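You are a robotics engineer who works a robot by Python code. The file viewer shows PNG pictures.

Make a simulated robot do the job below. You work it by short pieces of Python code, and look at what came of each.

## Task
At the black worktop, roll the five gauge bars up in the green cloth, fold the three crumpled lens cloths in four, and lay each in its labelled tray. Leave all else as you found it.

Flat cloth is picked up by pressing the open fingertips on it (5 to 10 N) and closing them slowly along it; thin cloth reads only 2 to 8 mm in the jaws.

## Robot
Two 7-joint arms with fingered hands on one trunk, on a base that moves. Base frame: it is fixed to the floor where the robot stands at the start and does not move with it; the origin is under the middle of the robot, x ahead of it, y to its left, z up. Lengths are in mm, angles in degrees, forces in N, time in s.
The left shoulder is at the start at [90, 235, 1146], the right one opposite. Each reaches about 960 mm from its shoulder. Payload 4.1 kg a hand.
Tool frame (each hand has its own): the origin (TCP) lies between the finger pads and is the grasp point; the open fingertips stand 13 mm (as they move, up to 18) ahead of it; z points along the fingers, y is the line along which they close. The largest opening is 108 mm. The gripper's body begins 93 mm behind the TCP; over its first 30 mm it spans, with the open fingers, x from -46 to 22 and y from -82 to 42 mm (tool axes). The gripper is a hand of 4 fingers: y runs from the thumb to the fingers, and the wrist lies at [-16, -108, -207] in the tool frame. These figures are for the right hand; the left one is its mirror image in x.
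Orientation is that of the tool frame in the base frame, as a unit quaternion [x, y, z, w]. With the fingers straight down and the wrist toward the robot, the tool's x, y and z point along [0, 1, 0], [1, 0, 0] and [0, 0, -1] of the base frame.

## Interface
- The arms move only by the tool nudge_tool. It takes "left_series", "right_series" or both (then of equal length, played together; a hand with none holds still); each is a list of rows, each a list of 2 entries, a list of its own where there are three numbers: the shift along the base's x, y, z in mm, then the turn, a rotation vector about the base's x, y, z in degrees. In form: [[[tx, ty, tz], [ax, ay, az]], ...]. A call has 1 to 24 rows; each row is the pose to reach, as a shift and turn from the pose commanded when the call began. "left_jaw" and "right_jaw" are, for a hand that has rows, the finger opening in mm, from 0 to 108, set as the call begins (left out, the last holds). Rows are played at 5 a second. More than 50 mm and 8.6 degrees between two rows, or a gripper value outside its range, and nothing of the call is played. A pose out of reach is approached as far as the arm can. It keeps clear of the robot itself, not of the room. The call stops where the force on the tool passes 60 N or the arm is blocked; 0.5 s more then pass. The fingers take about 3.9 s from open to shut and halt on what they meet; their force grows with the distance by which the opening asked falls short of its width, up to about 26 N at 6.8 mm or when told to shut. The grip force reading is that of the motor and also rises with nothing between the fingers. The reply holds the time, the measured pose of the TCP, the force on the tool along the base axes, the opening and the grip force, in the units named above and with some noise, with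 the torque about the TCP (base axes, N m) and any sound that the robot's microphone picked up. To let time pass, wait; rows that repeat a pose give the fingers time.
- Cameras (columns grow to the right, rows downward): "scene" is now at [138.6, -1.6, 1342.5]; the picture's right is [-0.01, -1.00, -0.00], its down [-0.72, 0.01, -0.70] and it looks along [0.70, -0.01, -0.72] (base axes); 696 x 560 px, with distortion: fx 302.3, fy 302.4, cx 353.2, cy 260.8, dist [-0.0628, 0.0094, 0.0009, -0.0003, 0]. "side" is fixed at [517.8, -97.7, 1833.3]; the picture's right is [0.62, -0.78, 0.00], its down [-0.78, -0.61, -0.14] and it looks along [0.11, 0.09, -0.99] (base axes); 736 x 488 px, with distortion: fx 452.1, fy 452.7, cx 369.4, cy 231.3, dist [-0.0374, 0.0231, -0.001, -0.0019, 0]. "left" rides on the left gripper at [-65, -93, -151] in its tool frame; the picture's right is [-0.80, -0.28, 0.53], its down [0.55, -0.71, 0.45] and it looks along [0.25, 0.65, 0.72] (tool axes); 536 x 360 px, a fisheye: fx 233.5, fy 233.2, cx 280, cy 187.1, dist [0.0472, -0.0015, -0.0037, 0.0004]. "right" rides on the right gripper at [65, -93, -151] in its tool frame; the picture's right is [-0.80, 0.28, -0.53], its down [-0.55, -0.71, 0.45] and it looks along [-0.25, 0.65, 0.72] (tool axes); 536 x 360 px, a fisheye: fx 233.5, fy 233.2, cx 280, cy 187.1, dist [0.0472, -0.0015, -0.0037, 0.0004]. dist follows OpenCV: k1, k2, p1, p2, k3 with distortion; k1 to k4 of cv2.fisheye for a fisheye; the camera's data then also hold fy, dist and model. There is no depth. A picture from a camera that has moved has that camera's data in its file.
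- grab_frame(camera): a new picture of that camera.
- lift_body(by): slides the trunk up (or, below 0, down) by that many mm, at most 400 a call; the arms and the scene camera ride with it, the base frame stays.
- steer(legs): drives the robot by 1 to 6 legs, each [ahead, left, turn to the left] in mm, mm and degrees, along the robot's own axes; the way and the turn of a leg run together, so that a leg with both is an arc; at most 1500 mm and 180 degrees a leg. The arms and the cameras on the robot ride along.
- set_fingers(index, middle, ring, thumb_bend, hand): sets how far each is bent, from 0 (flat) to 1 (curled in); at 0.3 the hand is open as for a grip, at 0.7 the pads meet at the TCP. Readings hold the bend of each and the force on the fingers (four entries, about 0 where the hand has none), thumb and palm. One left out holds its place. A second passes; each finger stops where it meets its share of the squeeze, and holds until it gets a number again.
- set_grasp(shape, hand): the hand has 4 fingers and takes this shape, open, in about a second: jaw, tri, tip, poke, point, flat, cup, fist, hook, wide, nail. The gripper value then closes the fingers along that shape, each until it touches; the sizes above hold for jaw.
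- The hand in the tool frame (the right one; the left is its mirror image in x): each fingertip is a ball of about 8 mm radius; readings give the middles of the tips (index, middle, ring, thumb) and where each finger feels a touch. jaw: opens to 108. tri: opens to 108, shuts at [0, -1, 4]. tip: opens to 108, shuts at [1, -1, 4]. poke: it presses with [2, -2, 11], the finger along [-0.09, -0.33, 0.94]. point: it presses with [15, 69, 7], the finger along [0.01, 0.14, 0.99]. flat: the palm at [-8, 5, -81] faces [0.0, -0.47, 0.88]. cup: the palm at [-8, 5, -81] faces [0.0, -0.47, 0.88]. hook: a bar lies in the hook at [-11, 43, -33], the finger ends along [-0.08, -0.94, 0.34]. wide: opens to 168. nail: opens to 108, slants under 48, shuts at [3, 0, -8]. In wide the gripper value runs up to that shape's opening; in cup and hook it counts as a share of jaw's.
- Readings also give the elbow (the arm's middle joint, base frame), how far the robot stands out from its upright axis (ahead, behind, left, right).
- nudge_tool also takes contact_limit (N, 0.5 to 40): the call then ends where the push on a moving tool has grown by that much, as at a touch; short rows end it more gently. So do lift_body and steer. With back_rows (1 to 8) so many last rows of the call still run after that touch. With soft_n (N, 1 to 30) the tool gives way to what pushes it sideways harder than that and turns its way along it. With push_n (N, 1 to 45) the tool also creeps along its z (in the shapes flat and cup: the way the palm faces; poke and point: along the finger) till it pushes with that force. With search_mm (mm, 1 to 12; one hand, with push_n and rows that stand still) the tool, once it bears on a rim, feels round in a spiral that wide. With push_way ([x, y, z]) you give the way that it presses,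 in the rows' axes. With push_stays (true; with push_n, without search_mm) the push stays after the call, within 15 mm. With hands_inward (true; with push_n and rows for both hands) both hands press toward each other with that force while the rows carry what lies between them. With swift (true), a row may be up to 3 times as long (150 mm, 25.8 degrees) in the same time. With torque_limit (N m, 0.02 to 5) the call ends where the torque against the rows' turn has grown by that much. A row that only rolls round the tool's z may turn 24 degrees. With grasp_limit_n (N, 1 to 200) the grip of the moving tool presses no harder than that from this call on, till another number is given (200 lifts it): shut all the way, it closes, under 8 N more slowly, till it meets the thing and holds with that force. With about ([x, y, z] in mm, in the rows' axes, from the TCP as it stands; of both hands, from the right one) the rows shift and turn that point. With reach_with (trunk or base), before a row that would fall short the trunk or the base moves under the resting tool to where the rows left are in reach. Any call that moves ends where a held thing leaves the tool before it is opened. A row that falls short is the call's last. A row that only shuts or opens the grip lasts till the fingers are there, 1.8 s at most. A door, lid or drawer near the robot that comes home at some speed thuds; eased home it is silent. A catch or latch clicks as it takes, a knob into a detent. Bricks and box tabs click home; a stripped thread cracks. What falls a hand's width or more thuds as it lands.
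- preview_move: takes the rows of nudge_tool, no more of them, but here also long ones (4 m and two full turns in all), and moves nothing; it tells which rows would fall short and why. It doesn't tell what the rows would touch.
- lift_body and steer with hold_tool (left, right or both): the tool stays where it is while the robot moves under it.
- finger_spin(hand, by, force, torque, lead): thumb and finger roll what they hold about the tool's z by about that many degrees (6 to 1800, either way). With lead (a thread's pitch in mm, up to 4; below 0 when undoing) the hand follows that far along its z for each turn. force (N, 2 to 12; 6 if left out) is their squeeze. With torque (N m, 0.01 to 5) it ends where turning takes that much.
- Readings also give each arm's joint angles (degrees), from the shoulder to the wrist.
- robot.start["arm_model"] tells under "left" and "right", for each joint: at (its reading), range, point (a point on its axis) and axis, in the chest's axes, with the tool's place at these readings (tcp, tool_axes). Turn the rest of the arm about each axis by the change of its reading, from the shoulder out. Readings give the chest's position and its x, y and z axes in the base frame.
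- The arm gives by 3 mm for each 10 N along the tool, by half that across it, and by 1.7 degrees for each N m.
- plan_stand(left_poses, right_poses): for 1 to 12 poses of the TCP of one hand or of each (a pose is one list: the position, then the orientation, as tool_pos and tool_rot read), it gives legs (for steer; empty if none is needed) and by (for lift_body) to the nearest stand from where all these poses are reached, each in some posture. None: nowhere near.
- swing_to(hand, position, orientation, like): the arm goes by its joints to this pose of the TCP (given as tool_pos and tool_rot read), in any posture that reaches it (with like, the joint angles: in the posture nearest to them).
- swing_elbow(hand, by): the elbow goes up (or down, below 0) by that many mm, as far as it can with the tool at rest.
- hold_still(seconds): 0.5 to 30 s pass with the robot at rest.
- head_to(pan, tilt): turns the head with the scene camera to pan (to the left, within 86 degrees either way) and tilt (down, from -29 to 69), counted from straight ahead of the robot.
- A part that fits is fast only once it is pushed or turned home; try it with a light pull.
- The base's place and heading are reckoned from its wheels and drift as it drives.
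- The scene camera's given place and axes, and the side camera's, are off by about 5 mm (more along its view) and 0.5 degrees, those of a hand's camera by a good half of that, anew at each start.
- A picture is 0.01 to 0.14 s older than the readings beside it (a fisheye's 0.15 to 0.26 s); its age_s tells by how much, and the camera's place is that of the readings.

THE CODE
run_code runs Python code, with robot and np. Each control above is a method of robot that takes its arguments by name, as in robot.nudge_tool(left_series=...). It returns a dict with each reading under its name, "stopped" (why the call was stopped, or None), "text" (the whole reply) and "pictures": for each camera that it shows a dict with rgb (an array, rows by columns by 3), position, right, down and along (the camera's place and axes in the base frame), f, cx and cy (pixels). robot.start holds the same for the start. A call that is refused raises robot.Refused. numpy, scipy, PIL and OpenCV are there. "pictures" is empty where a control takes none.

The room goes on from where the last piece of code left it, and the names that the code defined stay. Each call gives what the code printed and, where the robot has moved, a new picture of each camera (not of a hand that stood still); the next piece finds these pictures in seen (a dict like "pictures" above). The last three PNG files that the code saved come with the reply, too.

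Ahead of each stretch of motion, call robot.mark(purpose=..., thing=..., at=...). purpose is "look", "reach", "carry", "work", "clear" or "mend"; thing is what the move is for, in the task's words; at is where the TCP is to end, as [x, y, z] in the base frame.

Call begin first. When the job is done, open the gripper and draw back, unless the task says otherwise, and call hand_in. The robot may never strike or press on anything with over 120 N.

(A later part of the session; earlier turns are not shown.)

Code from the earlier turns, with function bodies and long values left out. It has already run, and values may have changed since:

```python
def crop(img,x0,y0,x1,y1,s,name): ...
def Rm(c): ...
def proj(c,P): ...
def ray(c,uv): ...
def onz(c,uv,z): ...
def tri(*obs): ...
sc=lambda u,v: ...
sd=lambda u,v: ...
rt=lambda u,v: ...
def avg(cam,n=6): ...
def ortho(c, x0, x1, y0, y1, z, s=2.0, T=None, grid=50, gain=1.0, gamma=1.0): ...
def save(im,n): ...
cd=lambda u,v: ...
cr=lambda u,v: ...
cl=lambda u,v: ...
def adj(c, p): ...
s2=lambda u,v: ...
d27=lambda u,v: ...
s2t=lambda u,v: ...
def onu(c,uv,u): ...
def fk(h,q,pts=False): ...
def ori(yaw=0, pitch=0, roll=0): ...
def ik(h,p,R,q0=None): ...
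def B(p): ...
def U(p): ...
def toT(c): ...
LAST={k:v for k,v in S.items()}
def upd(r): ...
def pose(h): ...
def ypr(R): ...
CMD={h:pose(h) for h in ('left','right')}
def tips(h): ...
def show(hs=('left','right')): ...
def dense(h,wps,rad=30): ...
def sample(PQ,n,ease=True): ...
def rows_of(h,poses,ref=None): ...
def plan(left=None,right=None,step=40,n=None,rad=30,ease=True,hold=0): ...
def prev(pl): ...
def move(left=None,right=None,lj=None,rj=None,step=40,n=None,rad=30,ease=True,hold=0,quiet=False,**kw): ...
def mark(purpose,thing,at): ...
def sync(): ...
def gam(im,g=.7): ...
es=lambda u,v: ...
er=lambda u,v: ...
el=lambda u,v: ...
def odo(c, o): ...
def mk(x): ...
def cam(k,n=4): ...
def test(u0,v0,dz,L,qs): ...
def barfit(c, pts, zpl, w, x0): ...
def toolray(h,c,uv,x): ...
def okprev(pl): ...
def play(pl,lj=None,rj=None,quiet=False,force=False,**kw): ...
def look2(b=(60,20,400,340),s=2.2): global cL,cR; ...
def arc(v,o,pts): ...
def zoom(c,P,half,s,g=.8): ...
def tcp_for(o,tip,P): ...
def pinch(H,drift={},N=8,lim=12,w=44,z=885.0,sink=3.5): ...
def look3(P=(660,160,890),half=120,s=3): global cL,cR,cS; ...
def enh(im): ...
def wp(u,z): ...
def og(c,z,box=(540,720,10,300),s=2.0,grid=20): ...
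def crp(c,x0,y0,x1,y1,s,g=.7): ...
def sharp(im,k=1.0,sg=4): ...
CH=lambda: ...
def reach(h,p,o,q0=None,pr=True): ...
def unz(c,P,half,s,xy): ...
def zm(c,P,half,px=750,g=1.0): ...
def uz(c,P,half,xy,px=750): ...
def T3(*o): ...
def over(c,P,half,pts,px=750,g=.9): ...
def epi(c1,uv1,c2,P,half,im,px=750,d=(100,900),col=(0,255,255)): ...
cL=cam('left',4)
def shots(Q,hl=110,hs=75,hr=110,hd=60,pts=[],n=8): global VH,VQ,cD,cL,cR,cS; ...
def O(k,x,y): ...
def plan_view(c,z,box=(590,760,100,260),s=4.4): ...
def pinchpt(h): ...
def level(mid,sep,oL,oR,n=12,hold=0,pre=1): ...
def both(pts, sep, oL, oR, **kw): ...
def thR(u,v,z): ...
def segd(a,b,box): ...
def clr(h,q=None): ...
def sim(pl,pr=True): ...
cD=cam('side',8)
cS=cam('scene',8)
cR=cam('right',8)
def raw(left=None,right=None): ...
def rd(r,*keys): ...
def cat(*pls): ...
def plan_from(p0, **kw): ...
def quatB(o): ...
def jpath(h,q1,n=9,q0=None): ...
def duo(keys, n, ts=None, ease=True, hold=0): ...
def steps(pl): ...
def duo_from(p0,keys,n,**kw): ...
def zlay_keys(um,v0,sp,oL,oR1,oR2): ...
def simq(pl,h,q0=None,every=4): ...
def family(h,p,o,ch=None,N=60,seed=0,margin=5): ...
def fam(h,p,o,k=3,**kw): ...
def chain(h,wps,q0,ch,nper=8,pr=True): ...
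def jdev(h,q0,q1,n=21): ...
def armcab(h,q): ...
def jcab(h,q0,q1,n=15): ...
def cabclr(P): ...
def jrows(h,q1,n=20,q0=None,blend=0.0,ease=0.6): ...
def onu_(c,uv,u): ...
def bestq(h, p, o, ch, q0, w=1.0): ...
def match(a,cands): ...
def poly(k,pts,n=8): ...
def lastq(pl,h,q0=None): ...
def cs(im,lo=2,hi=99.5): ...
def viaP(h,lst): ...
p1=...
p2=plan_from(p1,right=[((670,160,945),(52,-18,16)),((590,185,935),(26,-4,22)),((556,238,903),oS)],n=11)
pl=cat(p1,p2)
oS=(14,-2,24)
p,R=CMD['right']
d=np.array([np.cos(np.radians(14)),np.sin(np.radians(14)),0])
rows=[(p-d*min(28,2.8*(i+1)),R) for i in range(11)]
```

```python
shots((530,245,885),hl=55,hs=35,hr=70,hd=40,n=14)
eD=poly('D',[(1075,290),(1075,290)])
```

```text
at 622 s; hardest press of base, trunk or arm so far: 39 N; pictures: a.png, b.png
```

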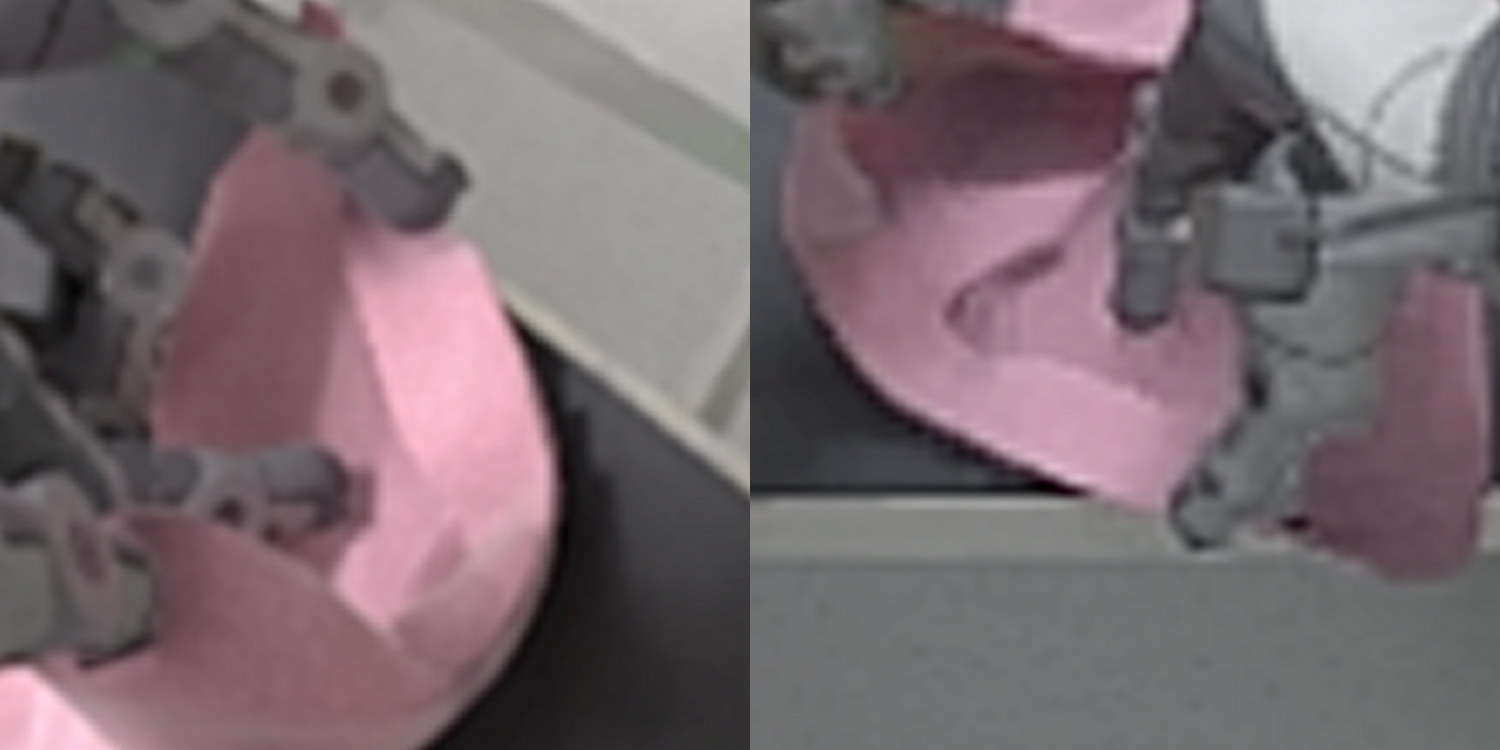

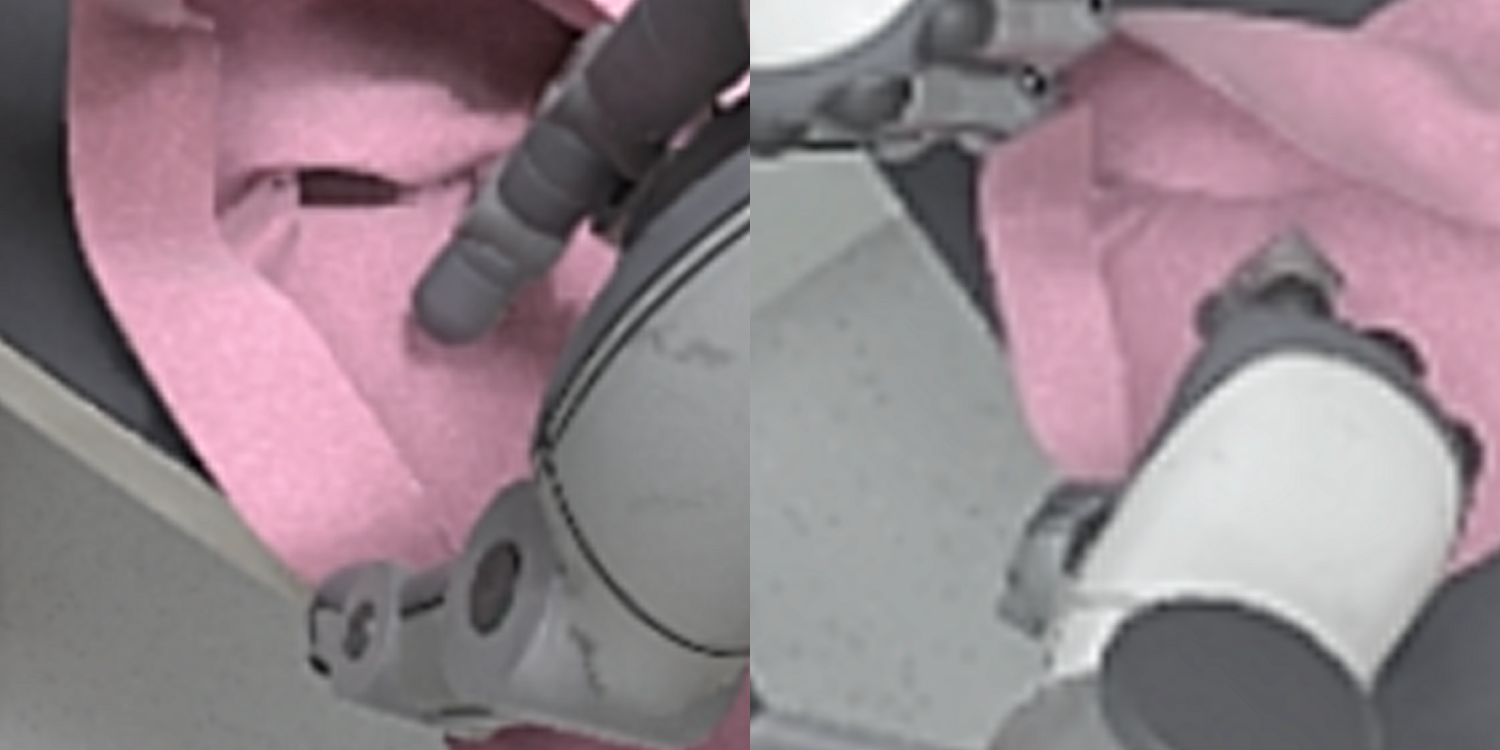

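```python
eD=poly('D',[(1090,170),(1100,260),(1120,370),(1130,470)],12)
eS=poly('S',[(930,330),(990,358),(1060,368),(1130,392),(1185,415)],12)
eL=poly('L',[(345,255),(375,330),(400,430),(440,490),(460,530)],12)
for r_ in [(220,235),(285,295),(330,360),(380,430),(420,485)]: print('free',r_,match(O('R',*r_),eD),match(O('R',*r_),eS),match(O('R',*r_),eL))
eD=poly('D',[(985,170),(1000,330),(1025,430),(1050,475)],12)
eS=poly('S',[(830,350),(900,410),(1000,455),(1100,492),(1170,512)],12)
for r_ in [(80,240),(130,370),(200,470),(280,565)]: print('crease',r_,match(O('R',*r_),eD),match(O('R',*r_),eS))
```

```text
free (220, 235) (array([547.5, 286.1, 870. ]), np.float64(0.0), 4) (array([537.6, 279.5, 885. ]), np.float64(0.2), 8) (array([523.8, 270.2, 905.1]), np.float64(0.1), 19)
free (285, 295) (array([537.8, 265.9, 879.3]), np.float64(0.4), 15) (array([538.9, 266.9, 877.7]), np.float64(0.1), 19) (array([527.9, 260.8, 894.5]), np.float64(0.1), 20)
free (330, 360) (array([532.5, 253.9, 878. ]), np.float64(0.0), 21) (array([526. , 250.9, 888.5]), np.float64(0.0), 30) (array([523.7, 249.9, 892.2]), np.float64(0.0), 14)
free (380, 430) (array([526. , 240.9, 878.6]), np.float64(0.3), 28) (array([519.8, 238.3, 889. ]), np.float64(0.3), 41) (array([518.7, 238.1, 891.2]), np.float64(0.0), 6)
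free (420, 485) (array([520.4, 230.6, 880.5]), np.float64(0.1), 34) (array([516.1, 230.6, 888.9]), np.float64(1.4), 47) (array([515.2, 229. , 890.4]), np.float64(0.2), 0)
crease (80, 240) (array([529.6, 303. , 872.8]), np.float64(0.0), 1) (array([520. , 293.8, 888.8]), np.float64(0.3), 11)
crease (130, 370) (array([517.3, 282.3, 866.9]), np.float64(0.2), 9) (array([504.5, 271. , 892.6]), np.float64(0.2), 23)
crease (200, 470) (array([507.7, 260.4, 870.8]), np.float64(0.3), 19) (array([499.7, 255.2, 888.6]), np.float64(0.0), 32)
crease (280, 565) (array([503.1, 242.5, 867.5]), np.float64(0.0), 33) (array([496.4, 239.4, 884.2]), np.float64(0.2), 43)
at 622 s; hardest press of base, trunk or arm so far: 39 N; pictures: none, as the robot has not moved
```

```python
oS=(12,-5,22)
rows=[((529,234,885),(14,-3,24)),((526,236,885.5),(13,-4,23)),((523,238,885.5),oS),((520,240,885.5),oS),((517,241,885.5),oS),((513,242,885.5),oS),((507,243,885.5),oS),((500,244,885.5),oS),((493,245,885.5),oS),((486,246,885.5),oS),((480,247,885.5),oS),((477,247,885.5),oS)]
mark('mend','pink lens cloth',(477,247,885))
r=play(raw(right=rows),rj=16)
print(tips('right')[[0,3]])
shots((520,245,890),hl=80,hs=50,hr=100,hd=60,n=6)
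```

```text
STOPPED: stopped in row 9 (right hand): the held thing left the tool; the commanded pose is now the measured one
right joints allow a turn about the tool's z of: [100.0, -170.0]|hardest press of base, trunk or arm so far: 39 N|stopped in row 9 (right hand): the held thing left the tool; the commanded pose is now the measured one
right p [493.  244.3 882.7] ypr [12.1 -4.5 22. ] F [1.3 1.3 0. ] w 14.3 g 0.1 ff [0.0, 0.0, 0.0, 0.1, 0.0, 0.1] q [  84   35  -95  109 -150   51  -65] elb [ 410. -157. 1237.]
[[507.8 250.3 880.5]
 [477.3 241.9 878.5]]
at 625 s; hardest press of base, trunk or arm so far: 39 N; pictures: scene, right, side, a.png, b.png
```

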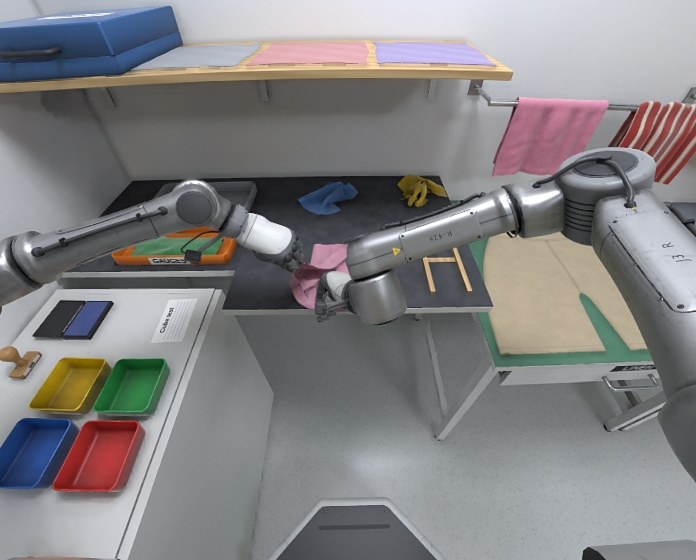

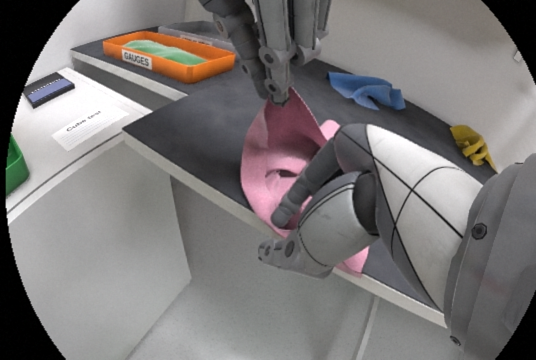

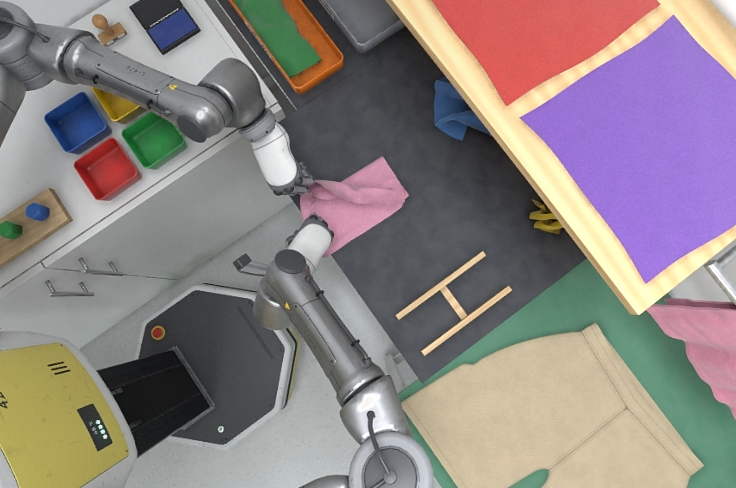

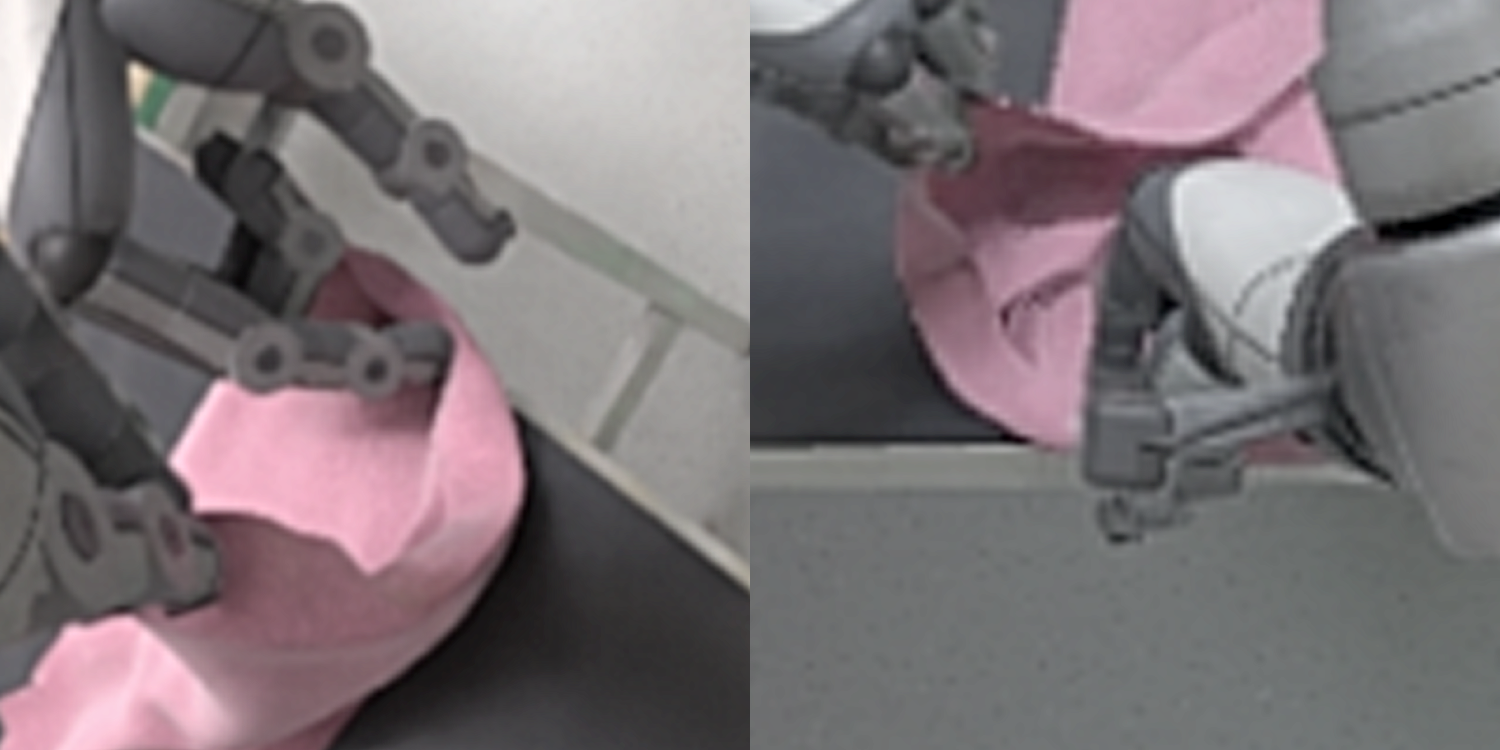

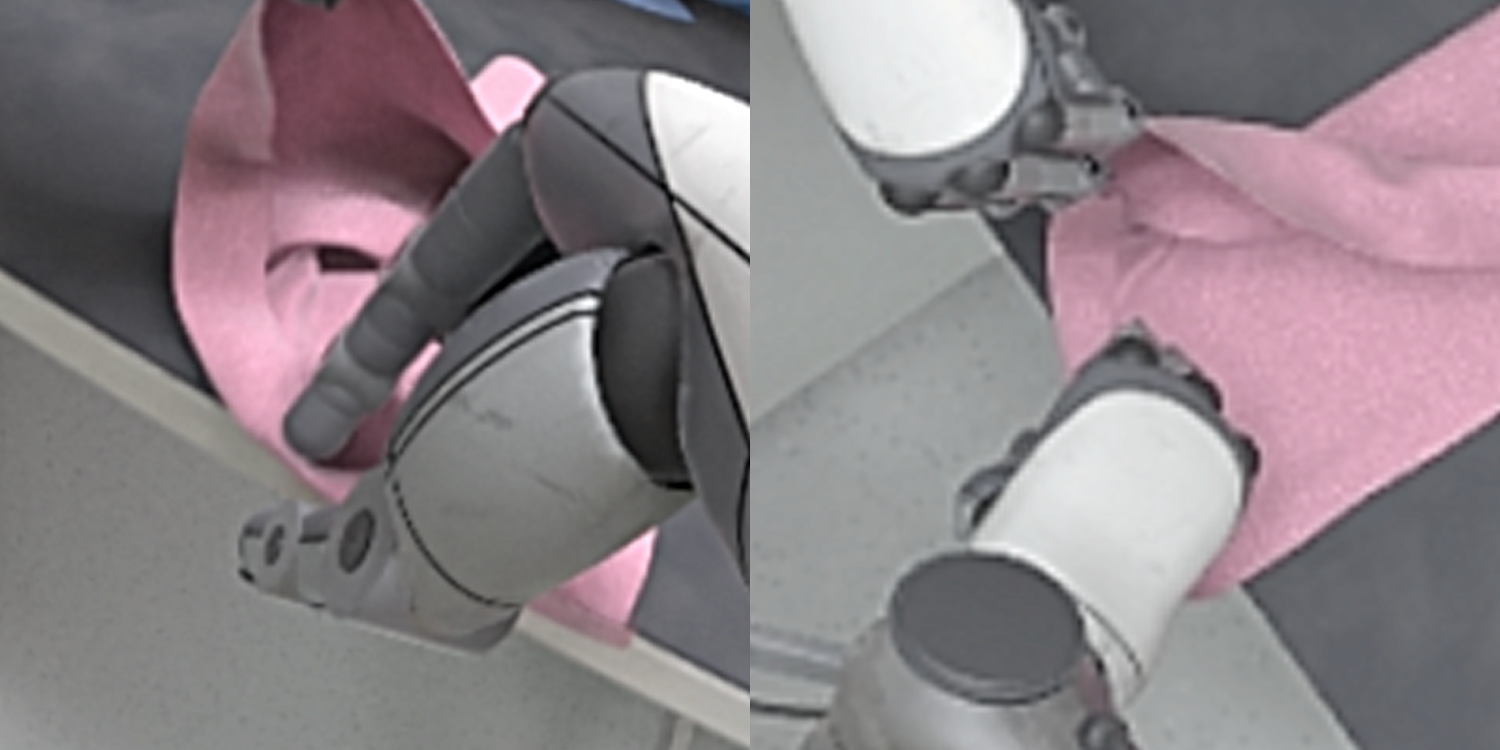

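```python
rows=[((489,245,884),oS),((483,246,884),oS),((477,247,884),oS),((471,248,883),oS),((467,248,882),oS)]
r=play(raw(right=rows))
print(tips('right')[[0,3]])
shots((515,245,890),hl=80,hs=50,hr=100,hd=60,n=6)
```

```text
right joints allow a turn about the tool's z of: [120.0, -170.0]|hardest press of base, trunk or arm so far: 39 N
right p [468.3 248.4 881.1] ypr [12.2 -4.8 21.8] F [0.5 1.3 0.3] w 16.4 g 0.1 ff [0.0, 0.0, 0.1, 0.0, 0.0, 0.0] q [  82   34  -94  113 -152   55  -63] elb [ 410. -155. 1228.]
[[483.1 254.4 879. ]
 [452.6 246.  876.8]]
at 627 s; hardest press of base, trunk or arm so far: 39 N; pictures: scene, right, side, a.png, b.png
```

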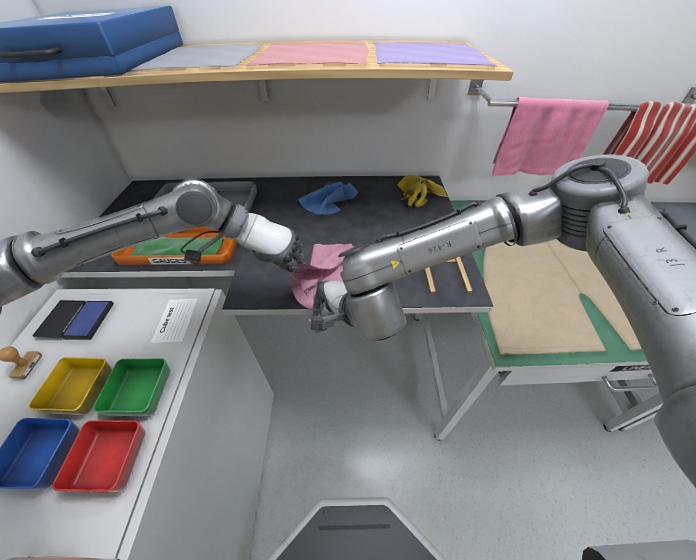

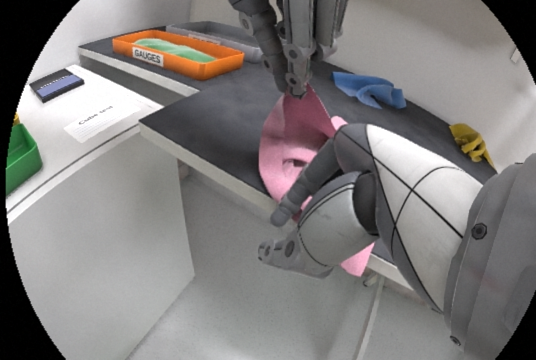

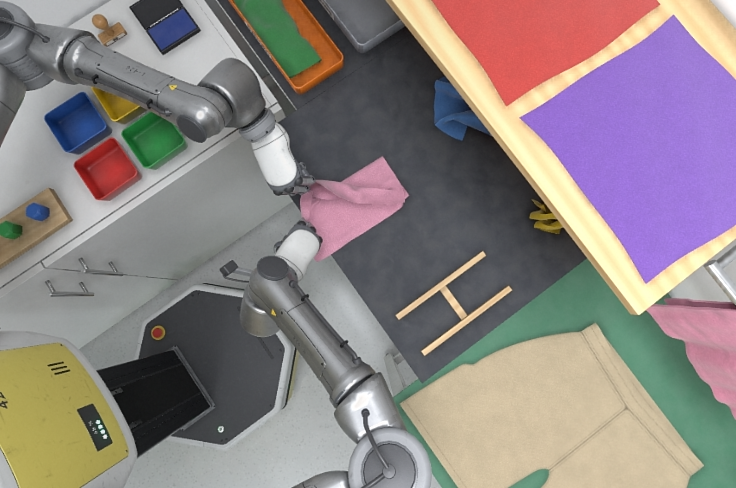

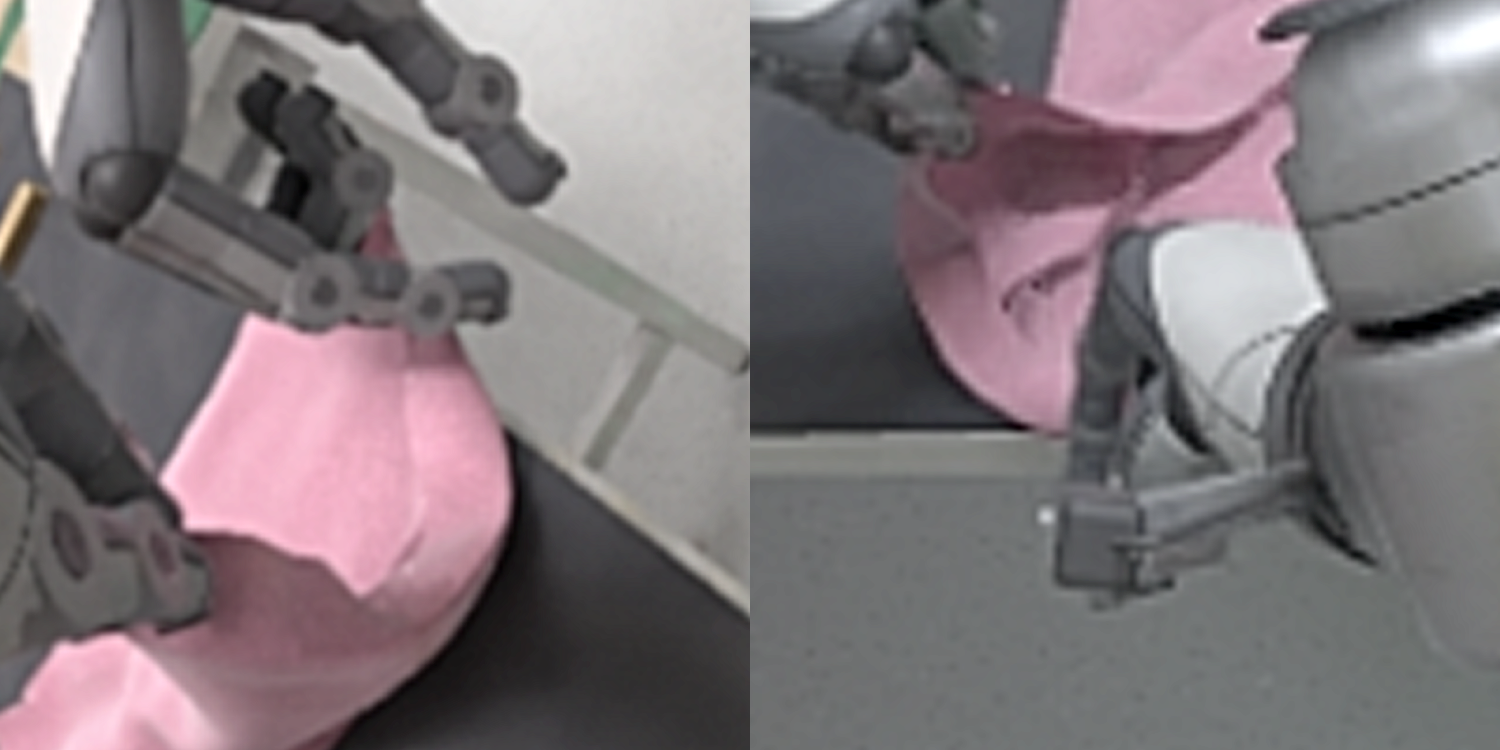

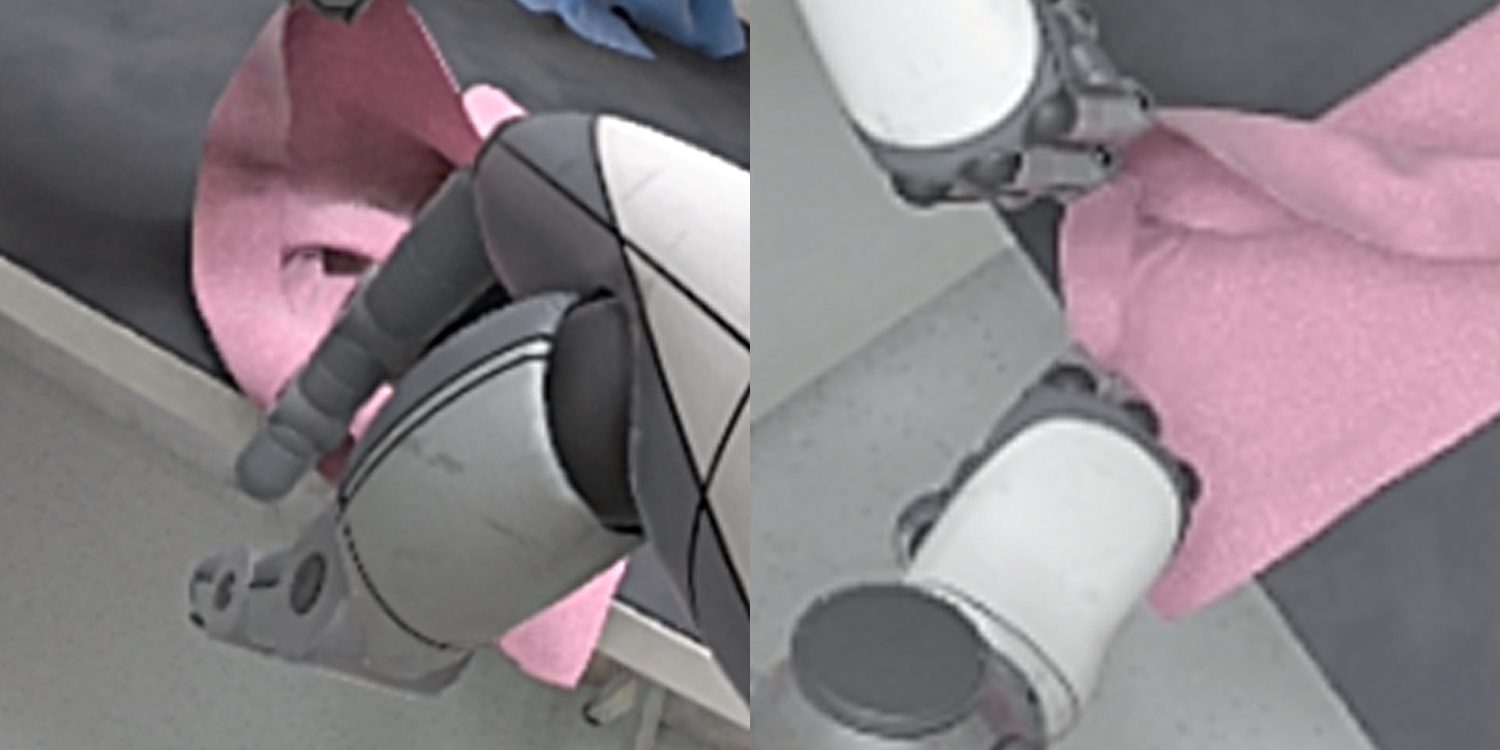

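```python
mark('mend','pink lens cloth',(520,170,950))
r=move(right=[((470,235,915),(12,-5,24)),((520,170,950),(16,-8,32))],n=6)
shots((525,235,885),hl=80,hs=50,hr=110,hd=60,n=8)
save(np.hstack([ortho(cL,450,650,140,340,878,s=3.6,gamma=1.2,grid=25),ortho(cR,450,650,140,340,878,s=3.6,gamma=1,grid=25)]),'c.png')
```

```text
right joints allow a turn about the tool's z of: [360.0, -150.0]|hardest press of base, trunk or arm so far: 39 N
right p [521.2 169.7 949.5] ypr [16.  -7.9 31.9] F [-0.1  2.7 -1. ] w 16.4 g 0.0 ff [0.1, 0.1, 0.1, 0.1, 0.0, 0.0] q [  83   53  -93  113 -148   29  -72] elb [ 364. -267. 1273.]
at 629 s; hardest press of base, trunk or arm so far: 39 N; pictures: scene, right, side, a.png, b.png, c.png
```

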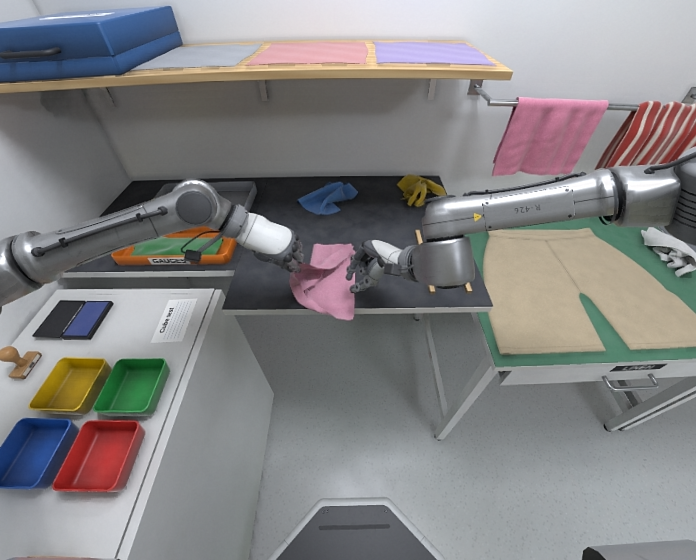

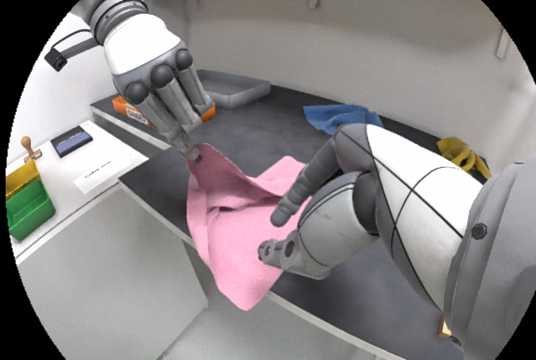

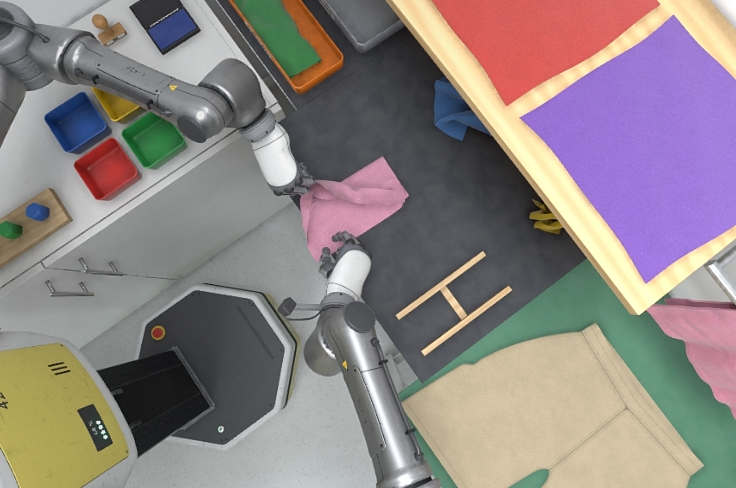

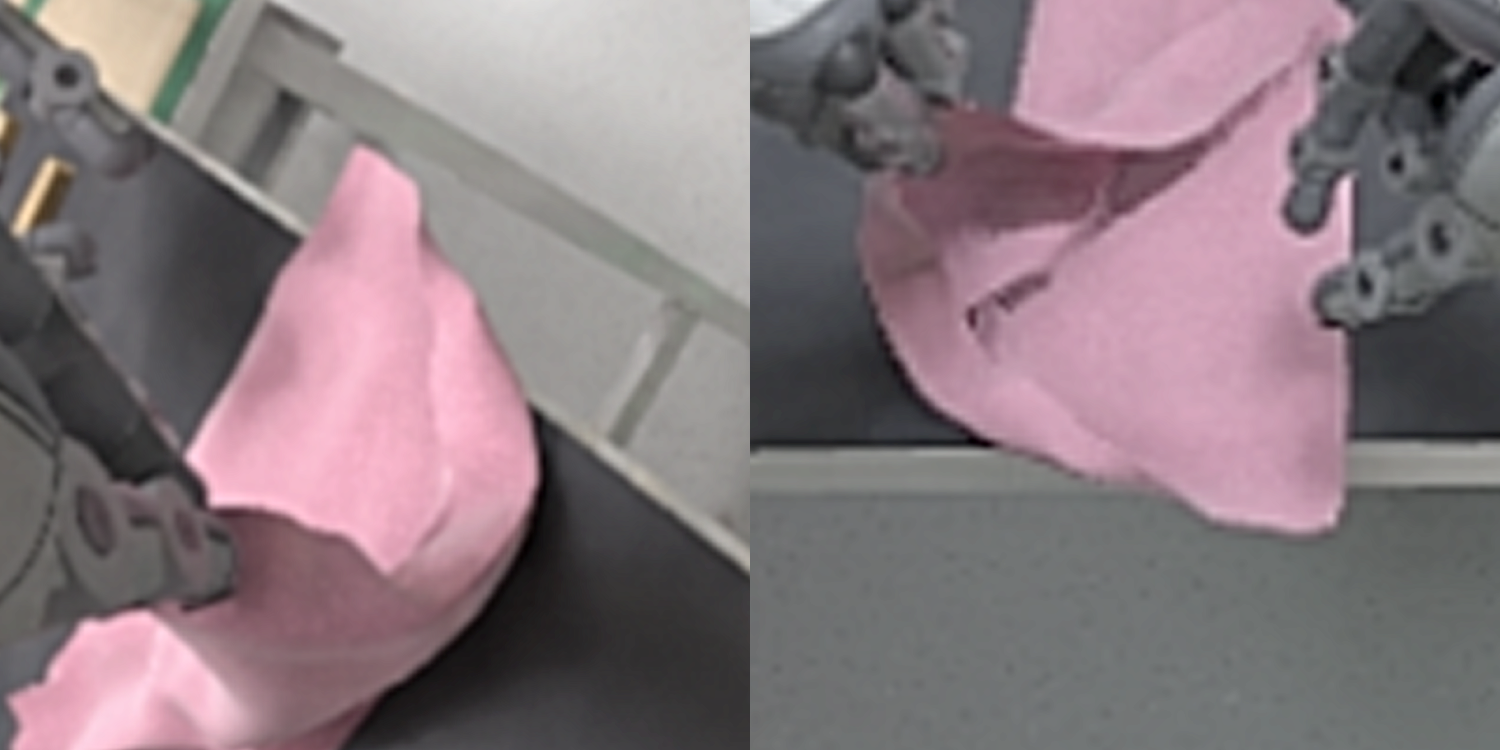

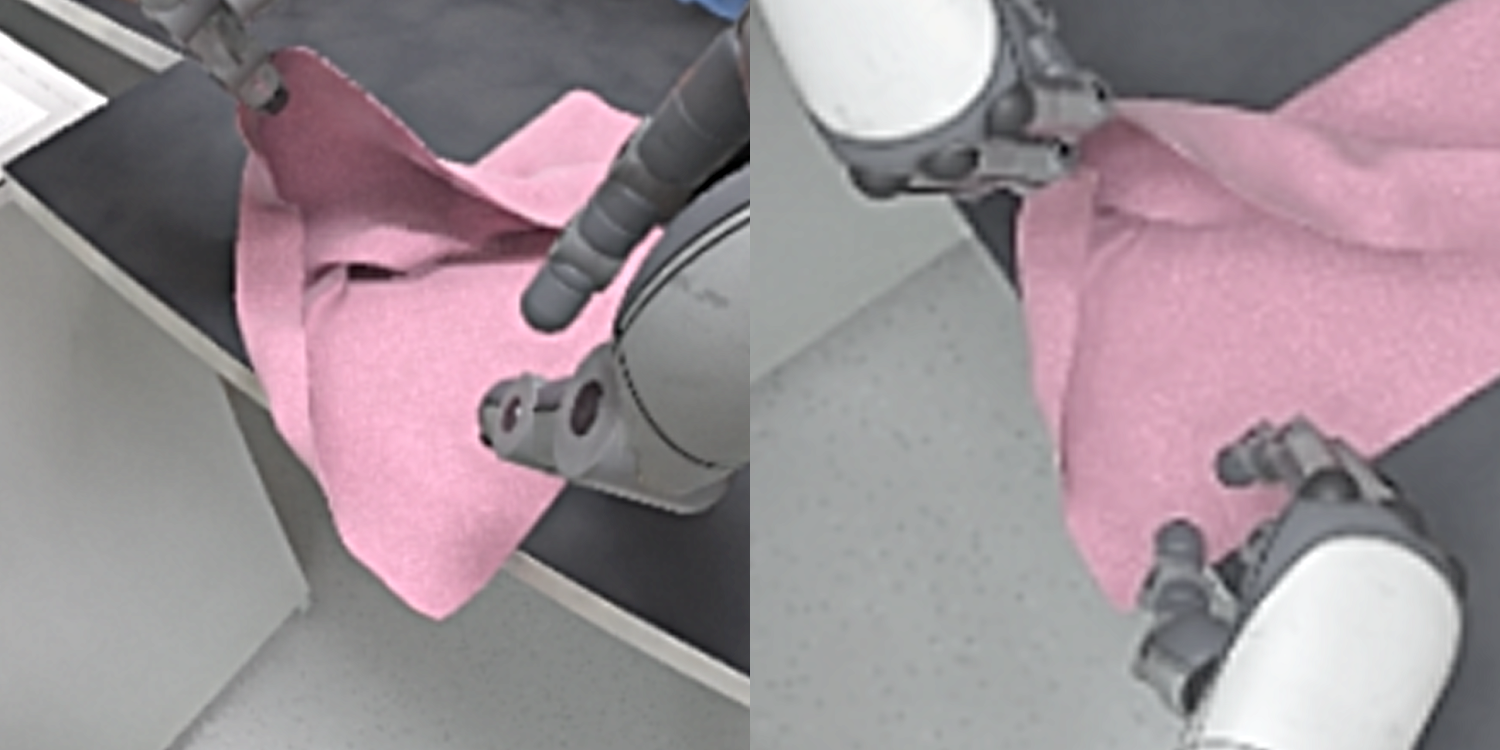

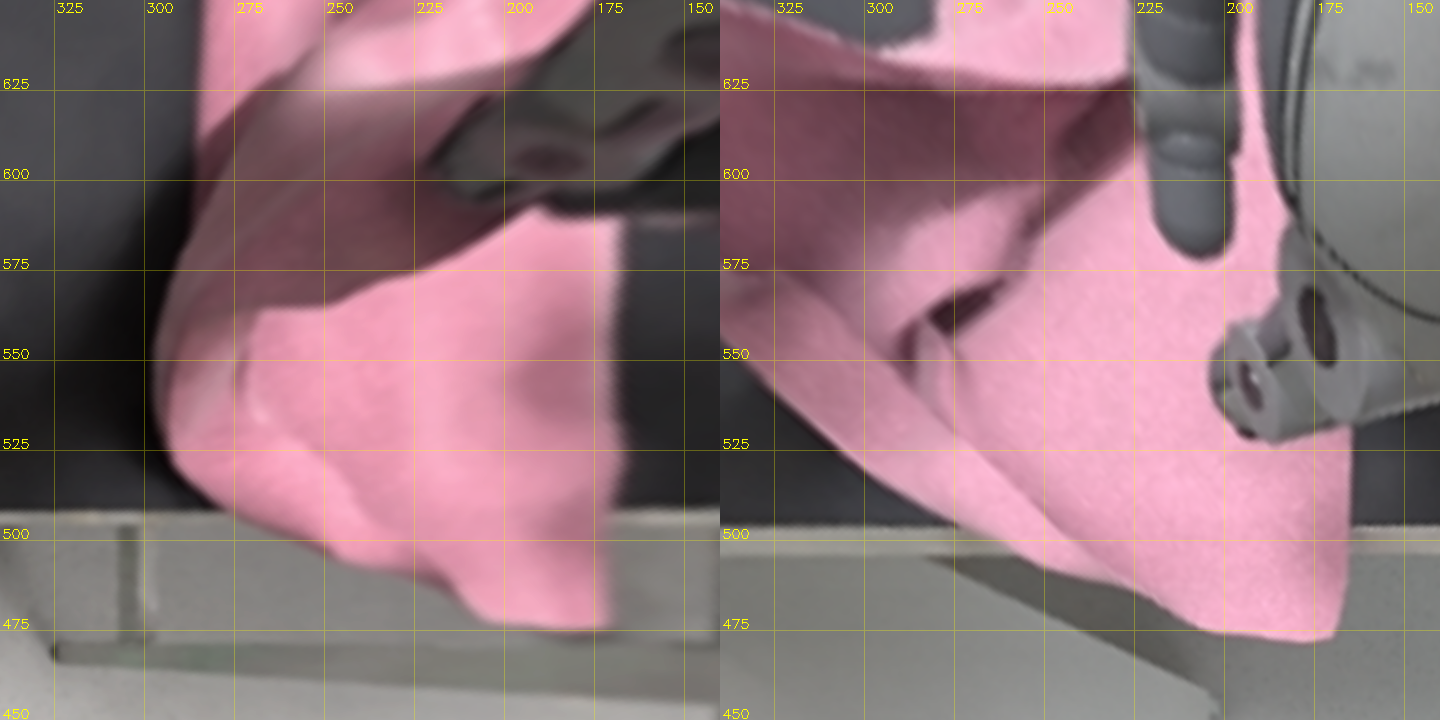

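```python
oZ=(5,-2,40); Rz=ori(*oZ); IDX=np.array([0,29.5,4.])   # index centre in tool frame at opening 42
def tcpI(p,R=Rz): return np.array(p,float)-R@IDX
p1=plan(right=[(tcpI((522,205,915)),(9,-4,38)),(tcpI((519,222,885)),oZ)],n=7)
rows=[(tcpI(p),oZ) for p in [(517,233,884),(514,244,884),(511,255,884),(509,266,884.5),(508,276,885.5),(507,285,888),(506,293,892),(504,299,898),(500,302,903)]]
pl=cat(p1,raw(right=rows)); sim(pl); steps(pl)
mark('mend','pink lens cloth',rows[-1][0])
r=play(pl,rj=42)
print(tips('right'))
shots((520,275,895),hl=90,hs=50,hr=110,hd=60,n=6)
```

```text
right min shelf clearance of arm axis 358 ik err 0 end q [  70   33  -82  110 -157   51  -59] elbow [ 391. -176. 1155.] lowest elbow 1150
right max step 17 deg 3.1
right joints allow a turn about the tool's z of: [330.0, -160.0]|hardest press of base, trunk or arm so far: 39 N
right p [471.8 297.4 903.8] ypr [ 5.  -1.8 40.2] F [ 1.   1.2 -2. ] w 40.0 g 0.1 ff [0.0, 0.0, 0.1, 0.1, 0.0, 0.0] q [  69   34  -81  111 -157   52  -59] elb [ 390. -178. 1151.]
[[501.1 303.3 901.2]
 [471.1 255.9 936.5]
 [468.8 237.9 931.1]
 [442.5 295.2 898.5]]
at 634 s; hardest press of base, trunk or arm so far: 39 N; pictures: scene, right, side, a.png, b.png
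```

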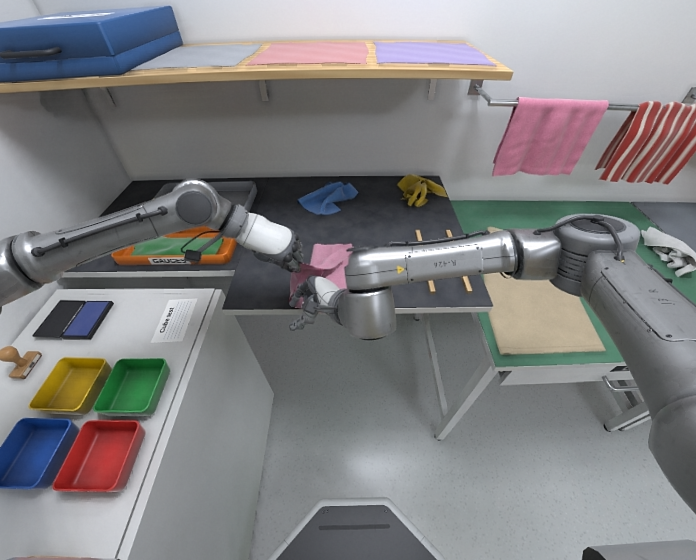

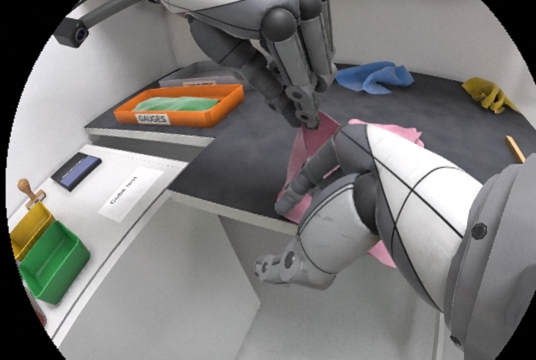

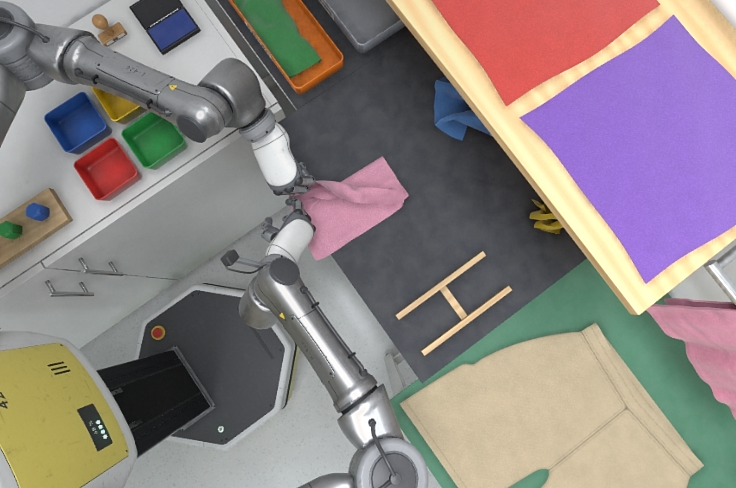

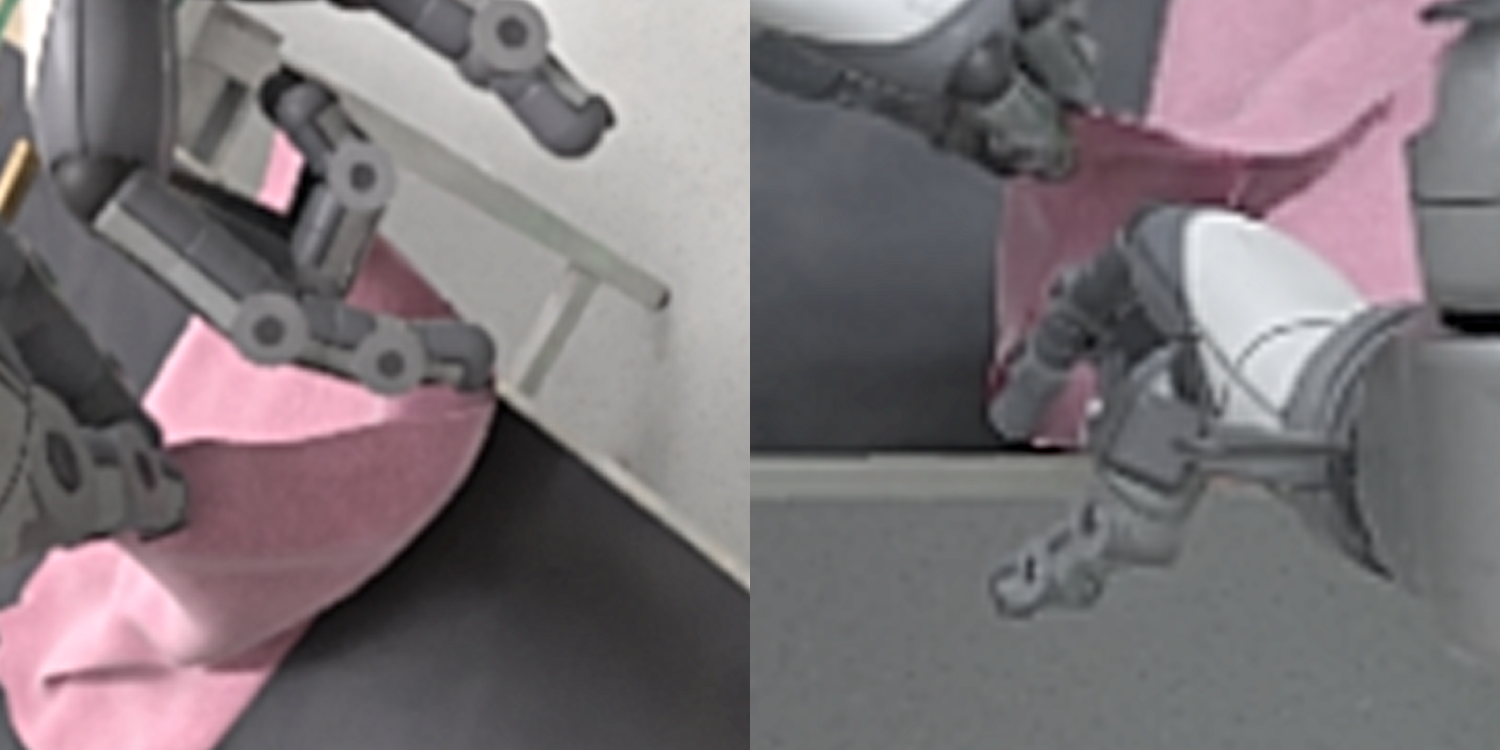

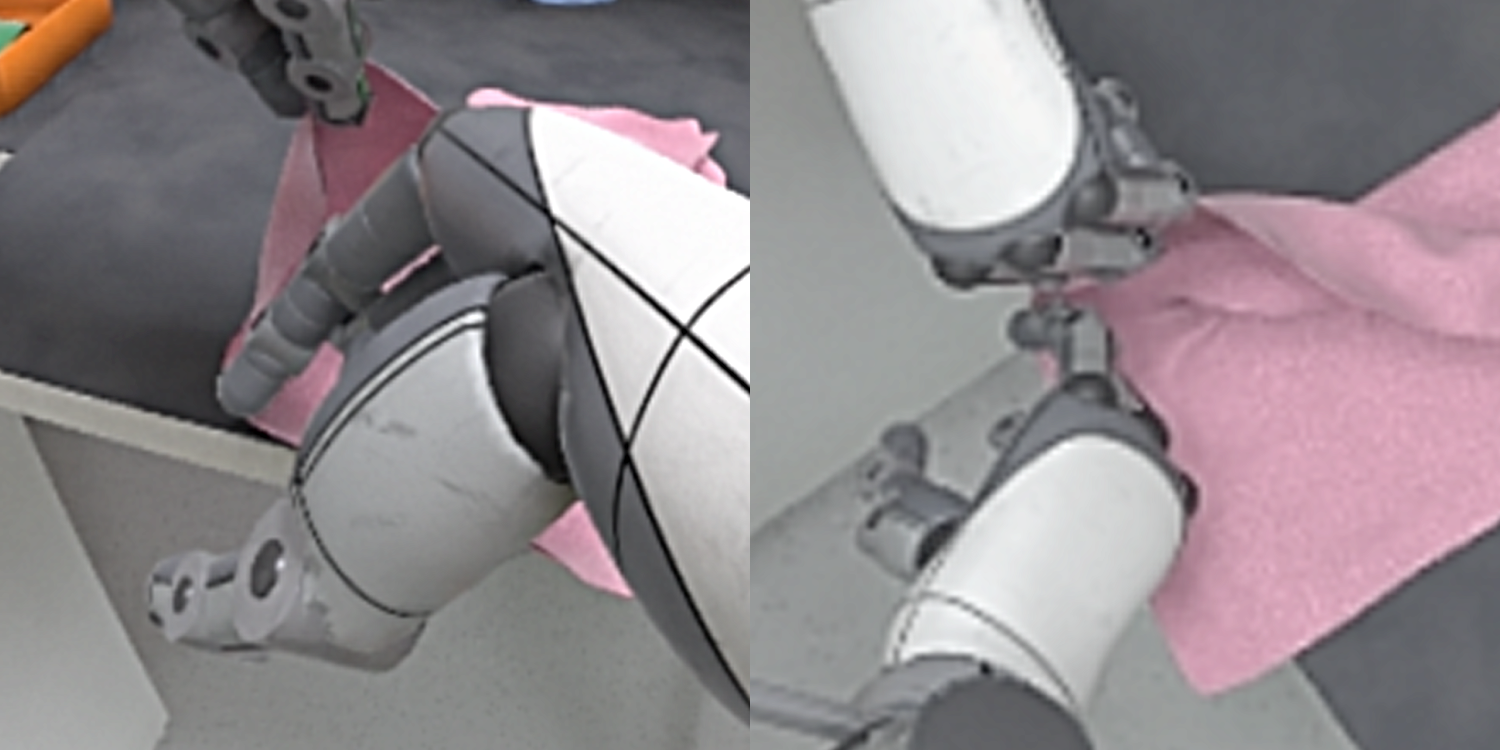

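```python
p1=plan(right=[((452,285,908),oZ),((460,190,945),(18,-6,36)),((520,90,990),(45,-18,25))],n=10)
mark('clear','pink lens cloth',(520,90,990))
r=play(p1,rj=29,quiet=True)
wl=viaP('left',[((520,285,966),(-104,-4,28)),((497,255,957),(-99,2,33)),((489,220,932),(-96,10,35)),((487,198,907),(-95,16,35)),((487,187,890),(-95,20,35))])
pl=plan(left=wl,right=[((600,80,1000),(70,-25,12))],n=10,rad=15)
sim(pl); steps(pl); print(lastq(pl,'left')); print([round(np.linalg.norm(a[0]-b[0])) for a,b in zip(pl['left'],pl['right'])])
shots((600,235,890),hl=150,hs=80,hr=130,hd=85,n=4)
save(np.hstack([ortho(cS,450,760,120,380,876,s=2.6,gamma=.8,grid=25),ortho(cD,450,760,120,380,876,s=2.6,gamma=1,grid=25)]),'c.png')
```

```text
left min shelf clearance of arm axis 279 ik err 0 end q [ 49  36 -72 126  30 -75 -16] elbow [ 322.  567. 1051.] lowest elbow 1051
right min shelf clearance of arm axis 230 ik err 0 end q [  97   52 -115   81 -161  -38  -94] elbow [ 367. -239. 1348.] lowest elbow 1348
left max step 25 deg 4.6
right max step 10 deg 3.1
(array([ 49.,  36., -72., 126.,  30., -75., -16.]), 144, 0, array([ 322.,  567., 1051.]))
[209, 204, 198, 190, 183, 178, 176, 180, 187, 189]
at 637 s; hardest press of base, trunk or arm so far: 39 N; pictures: scene, right, side, a.png, b.png, c.png
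```

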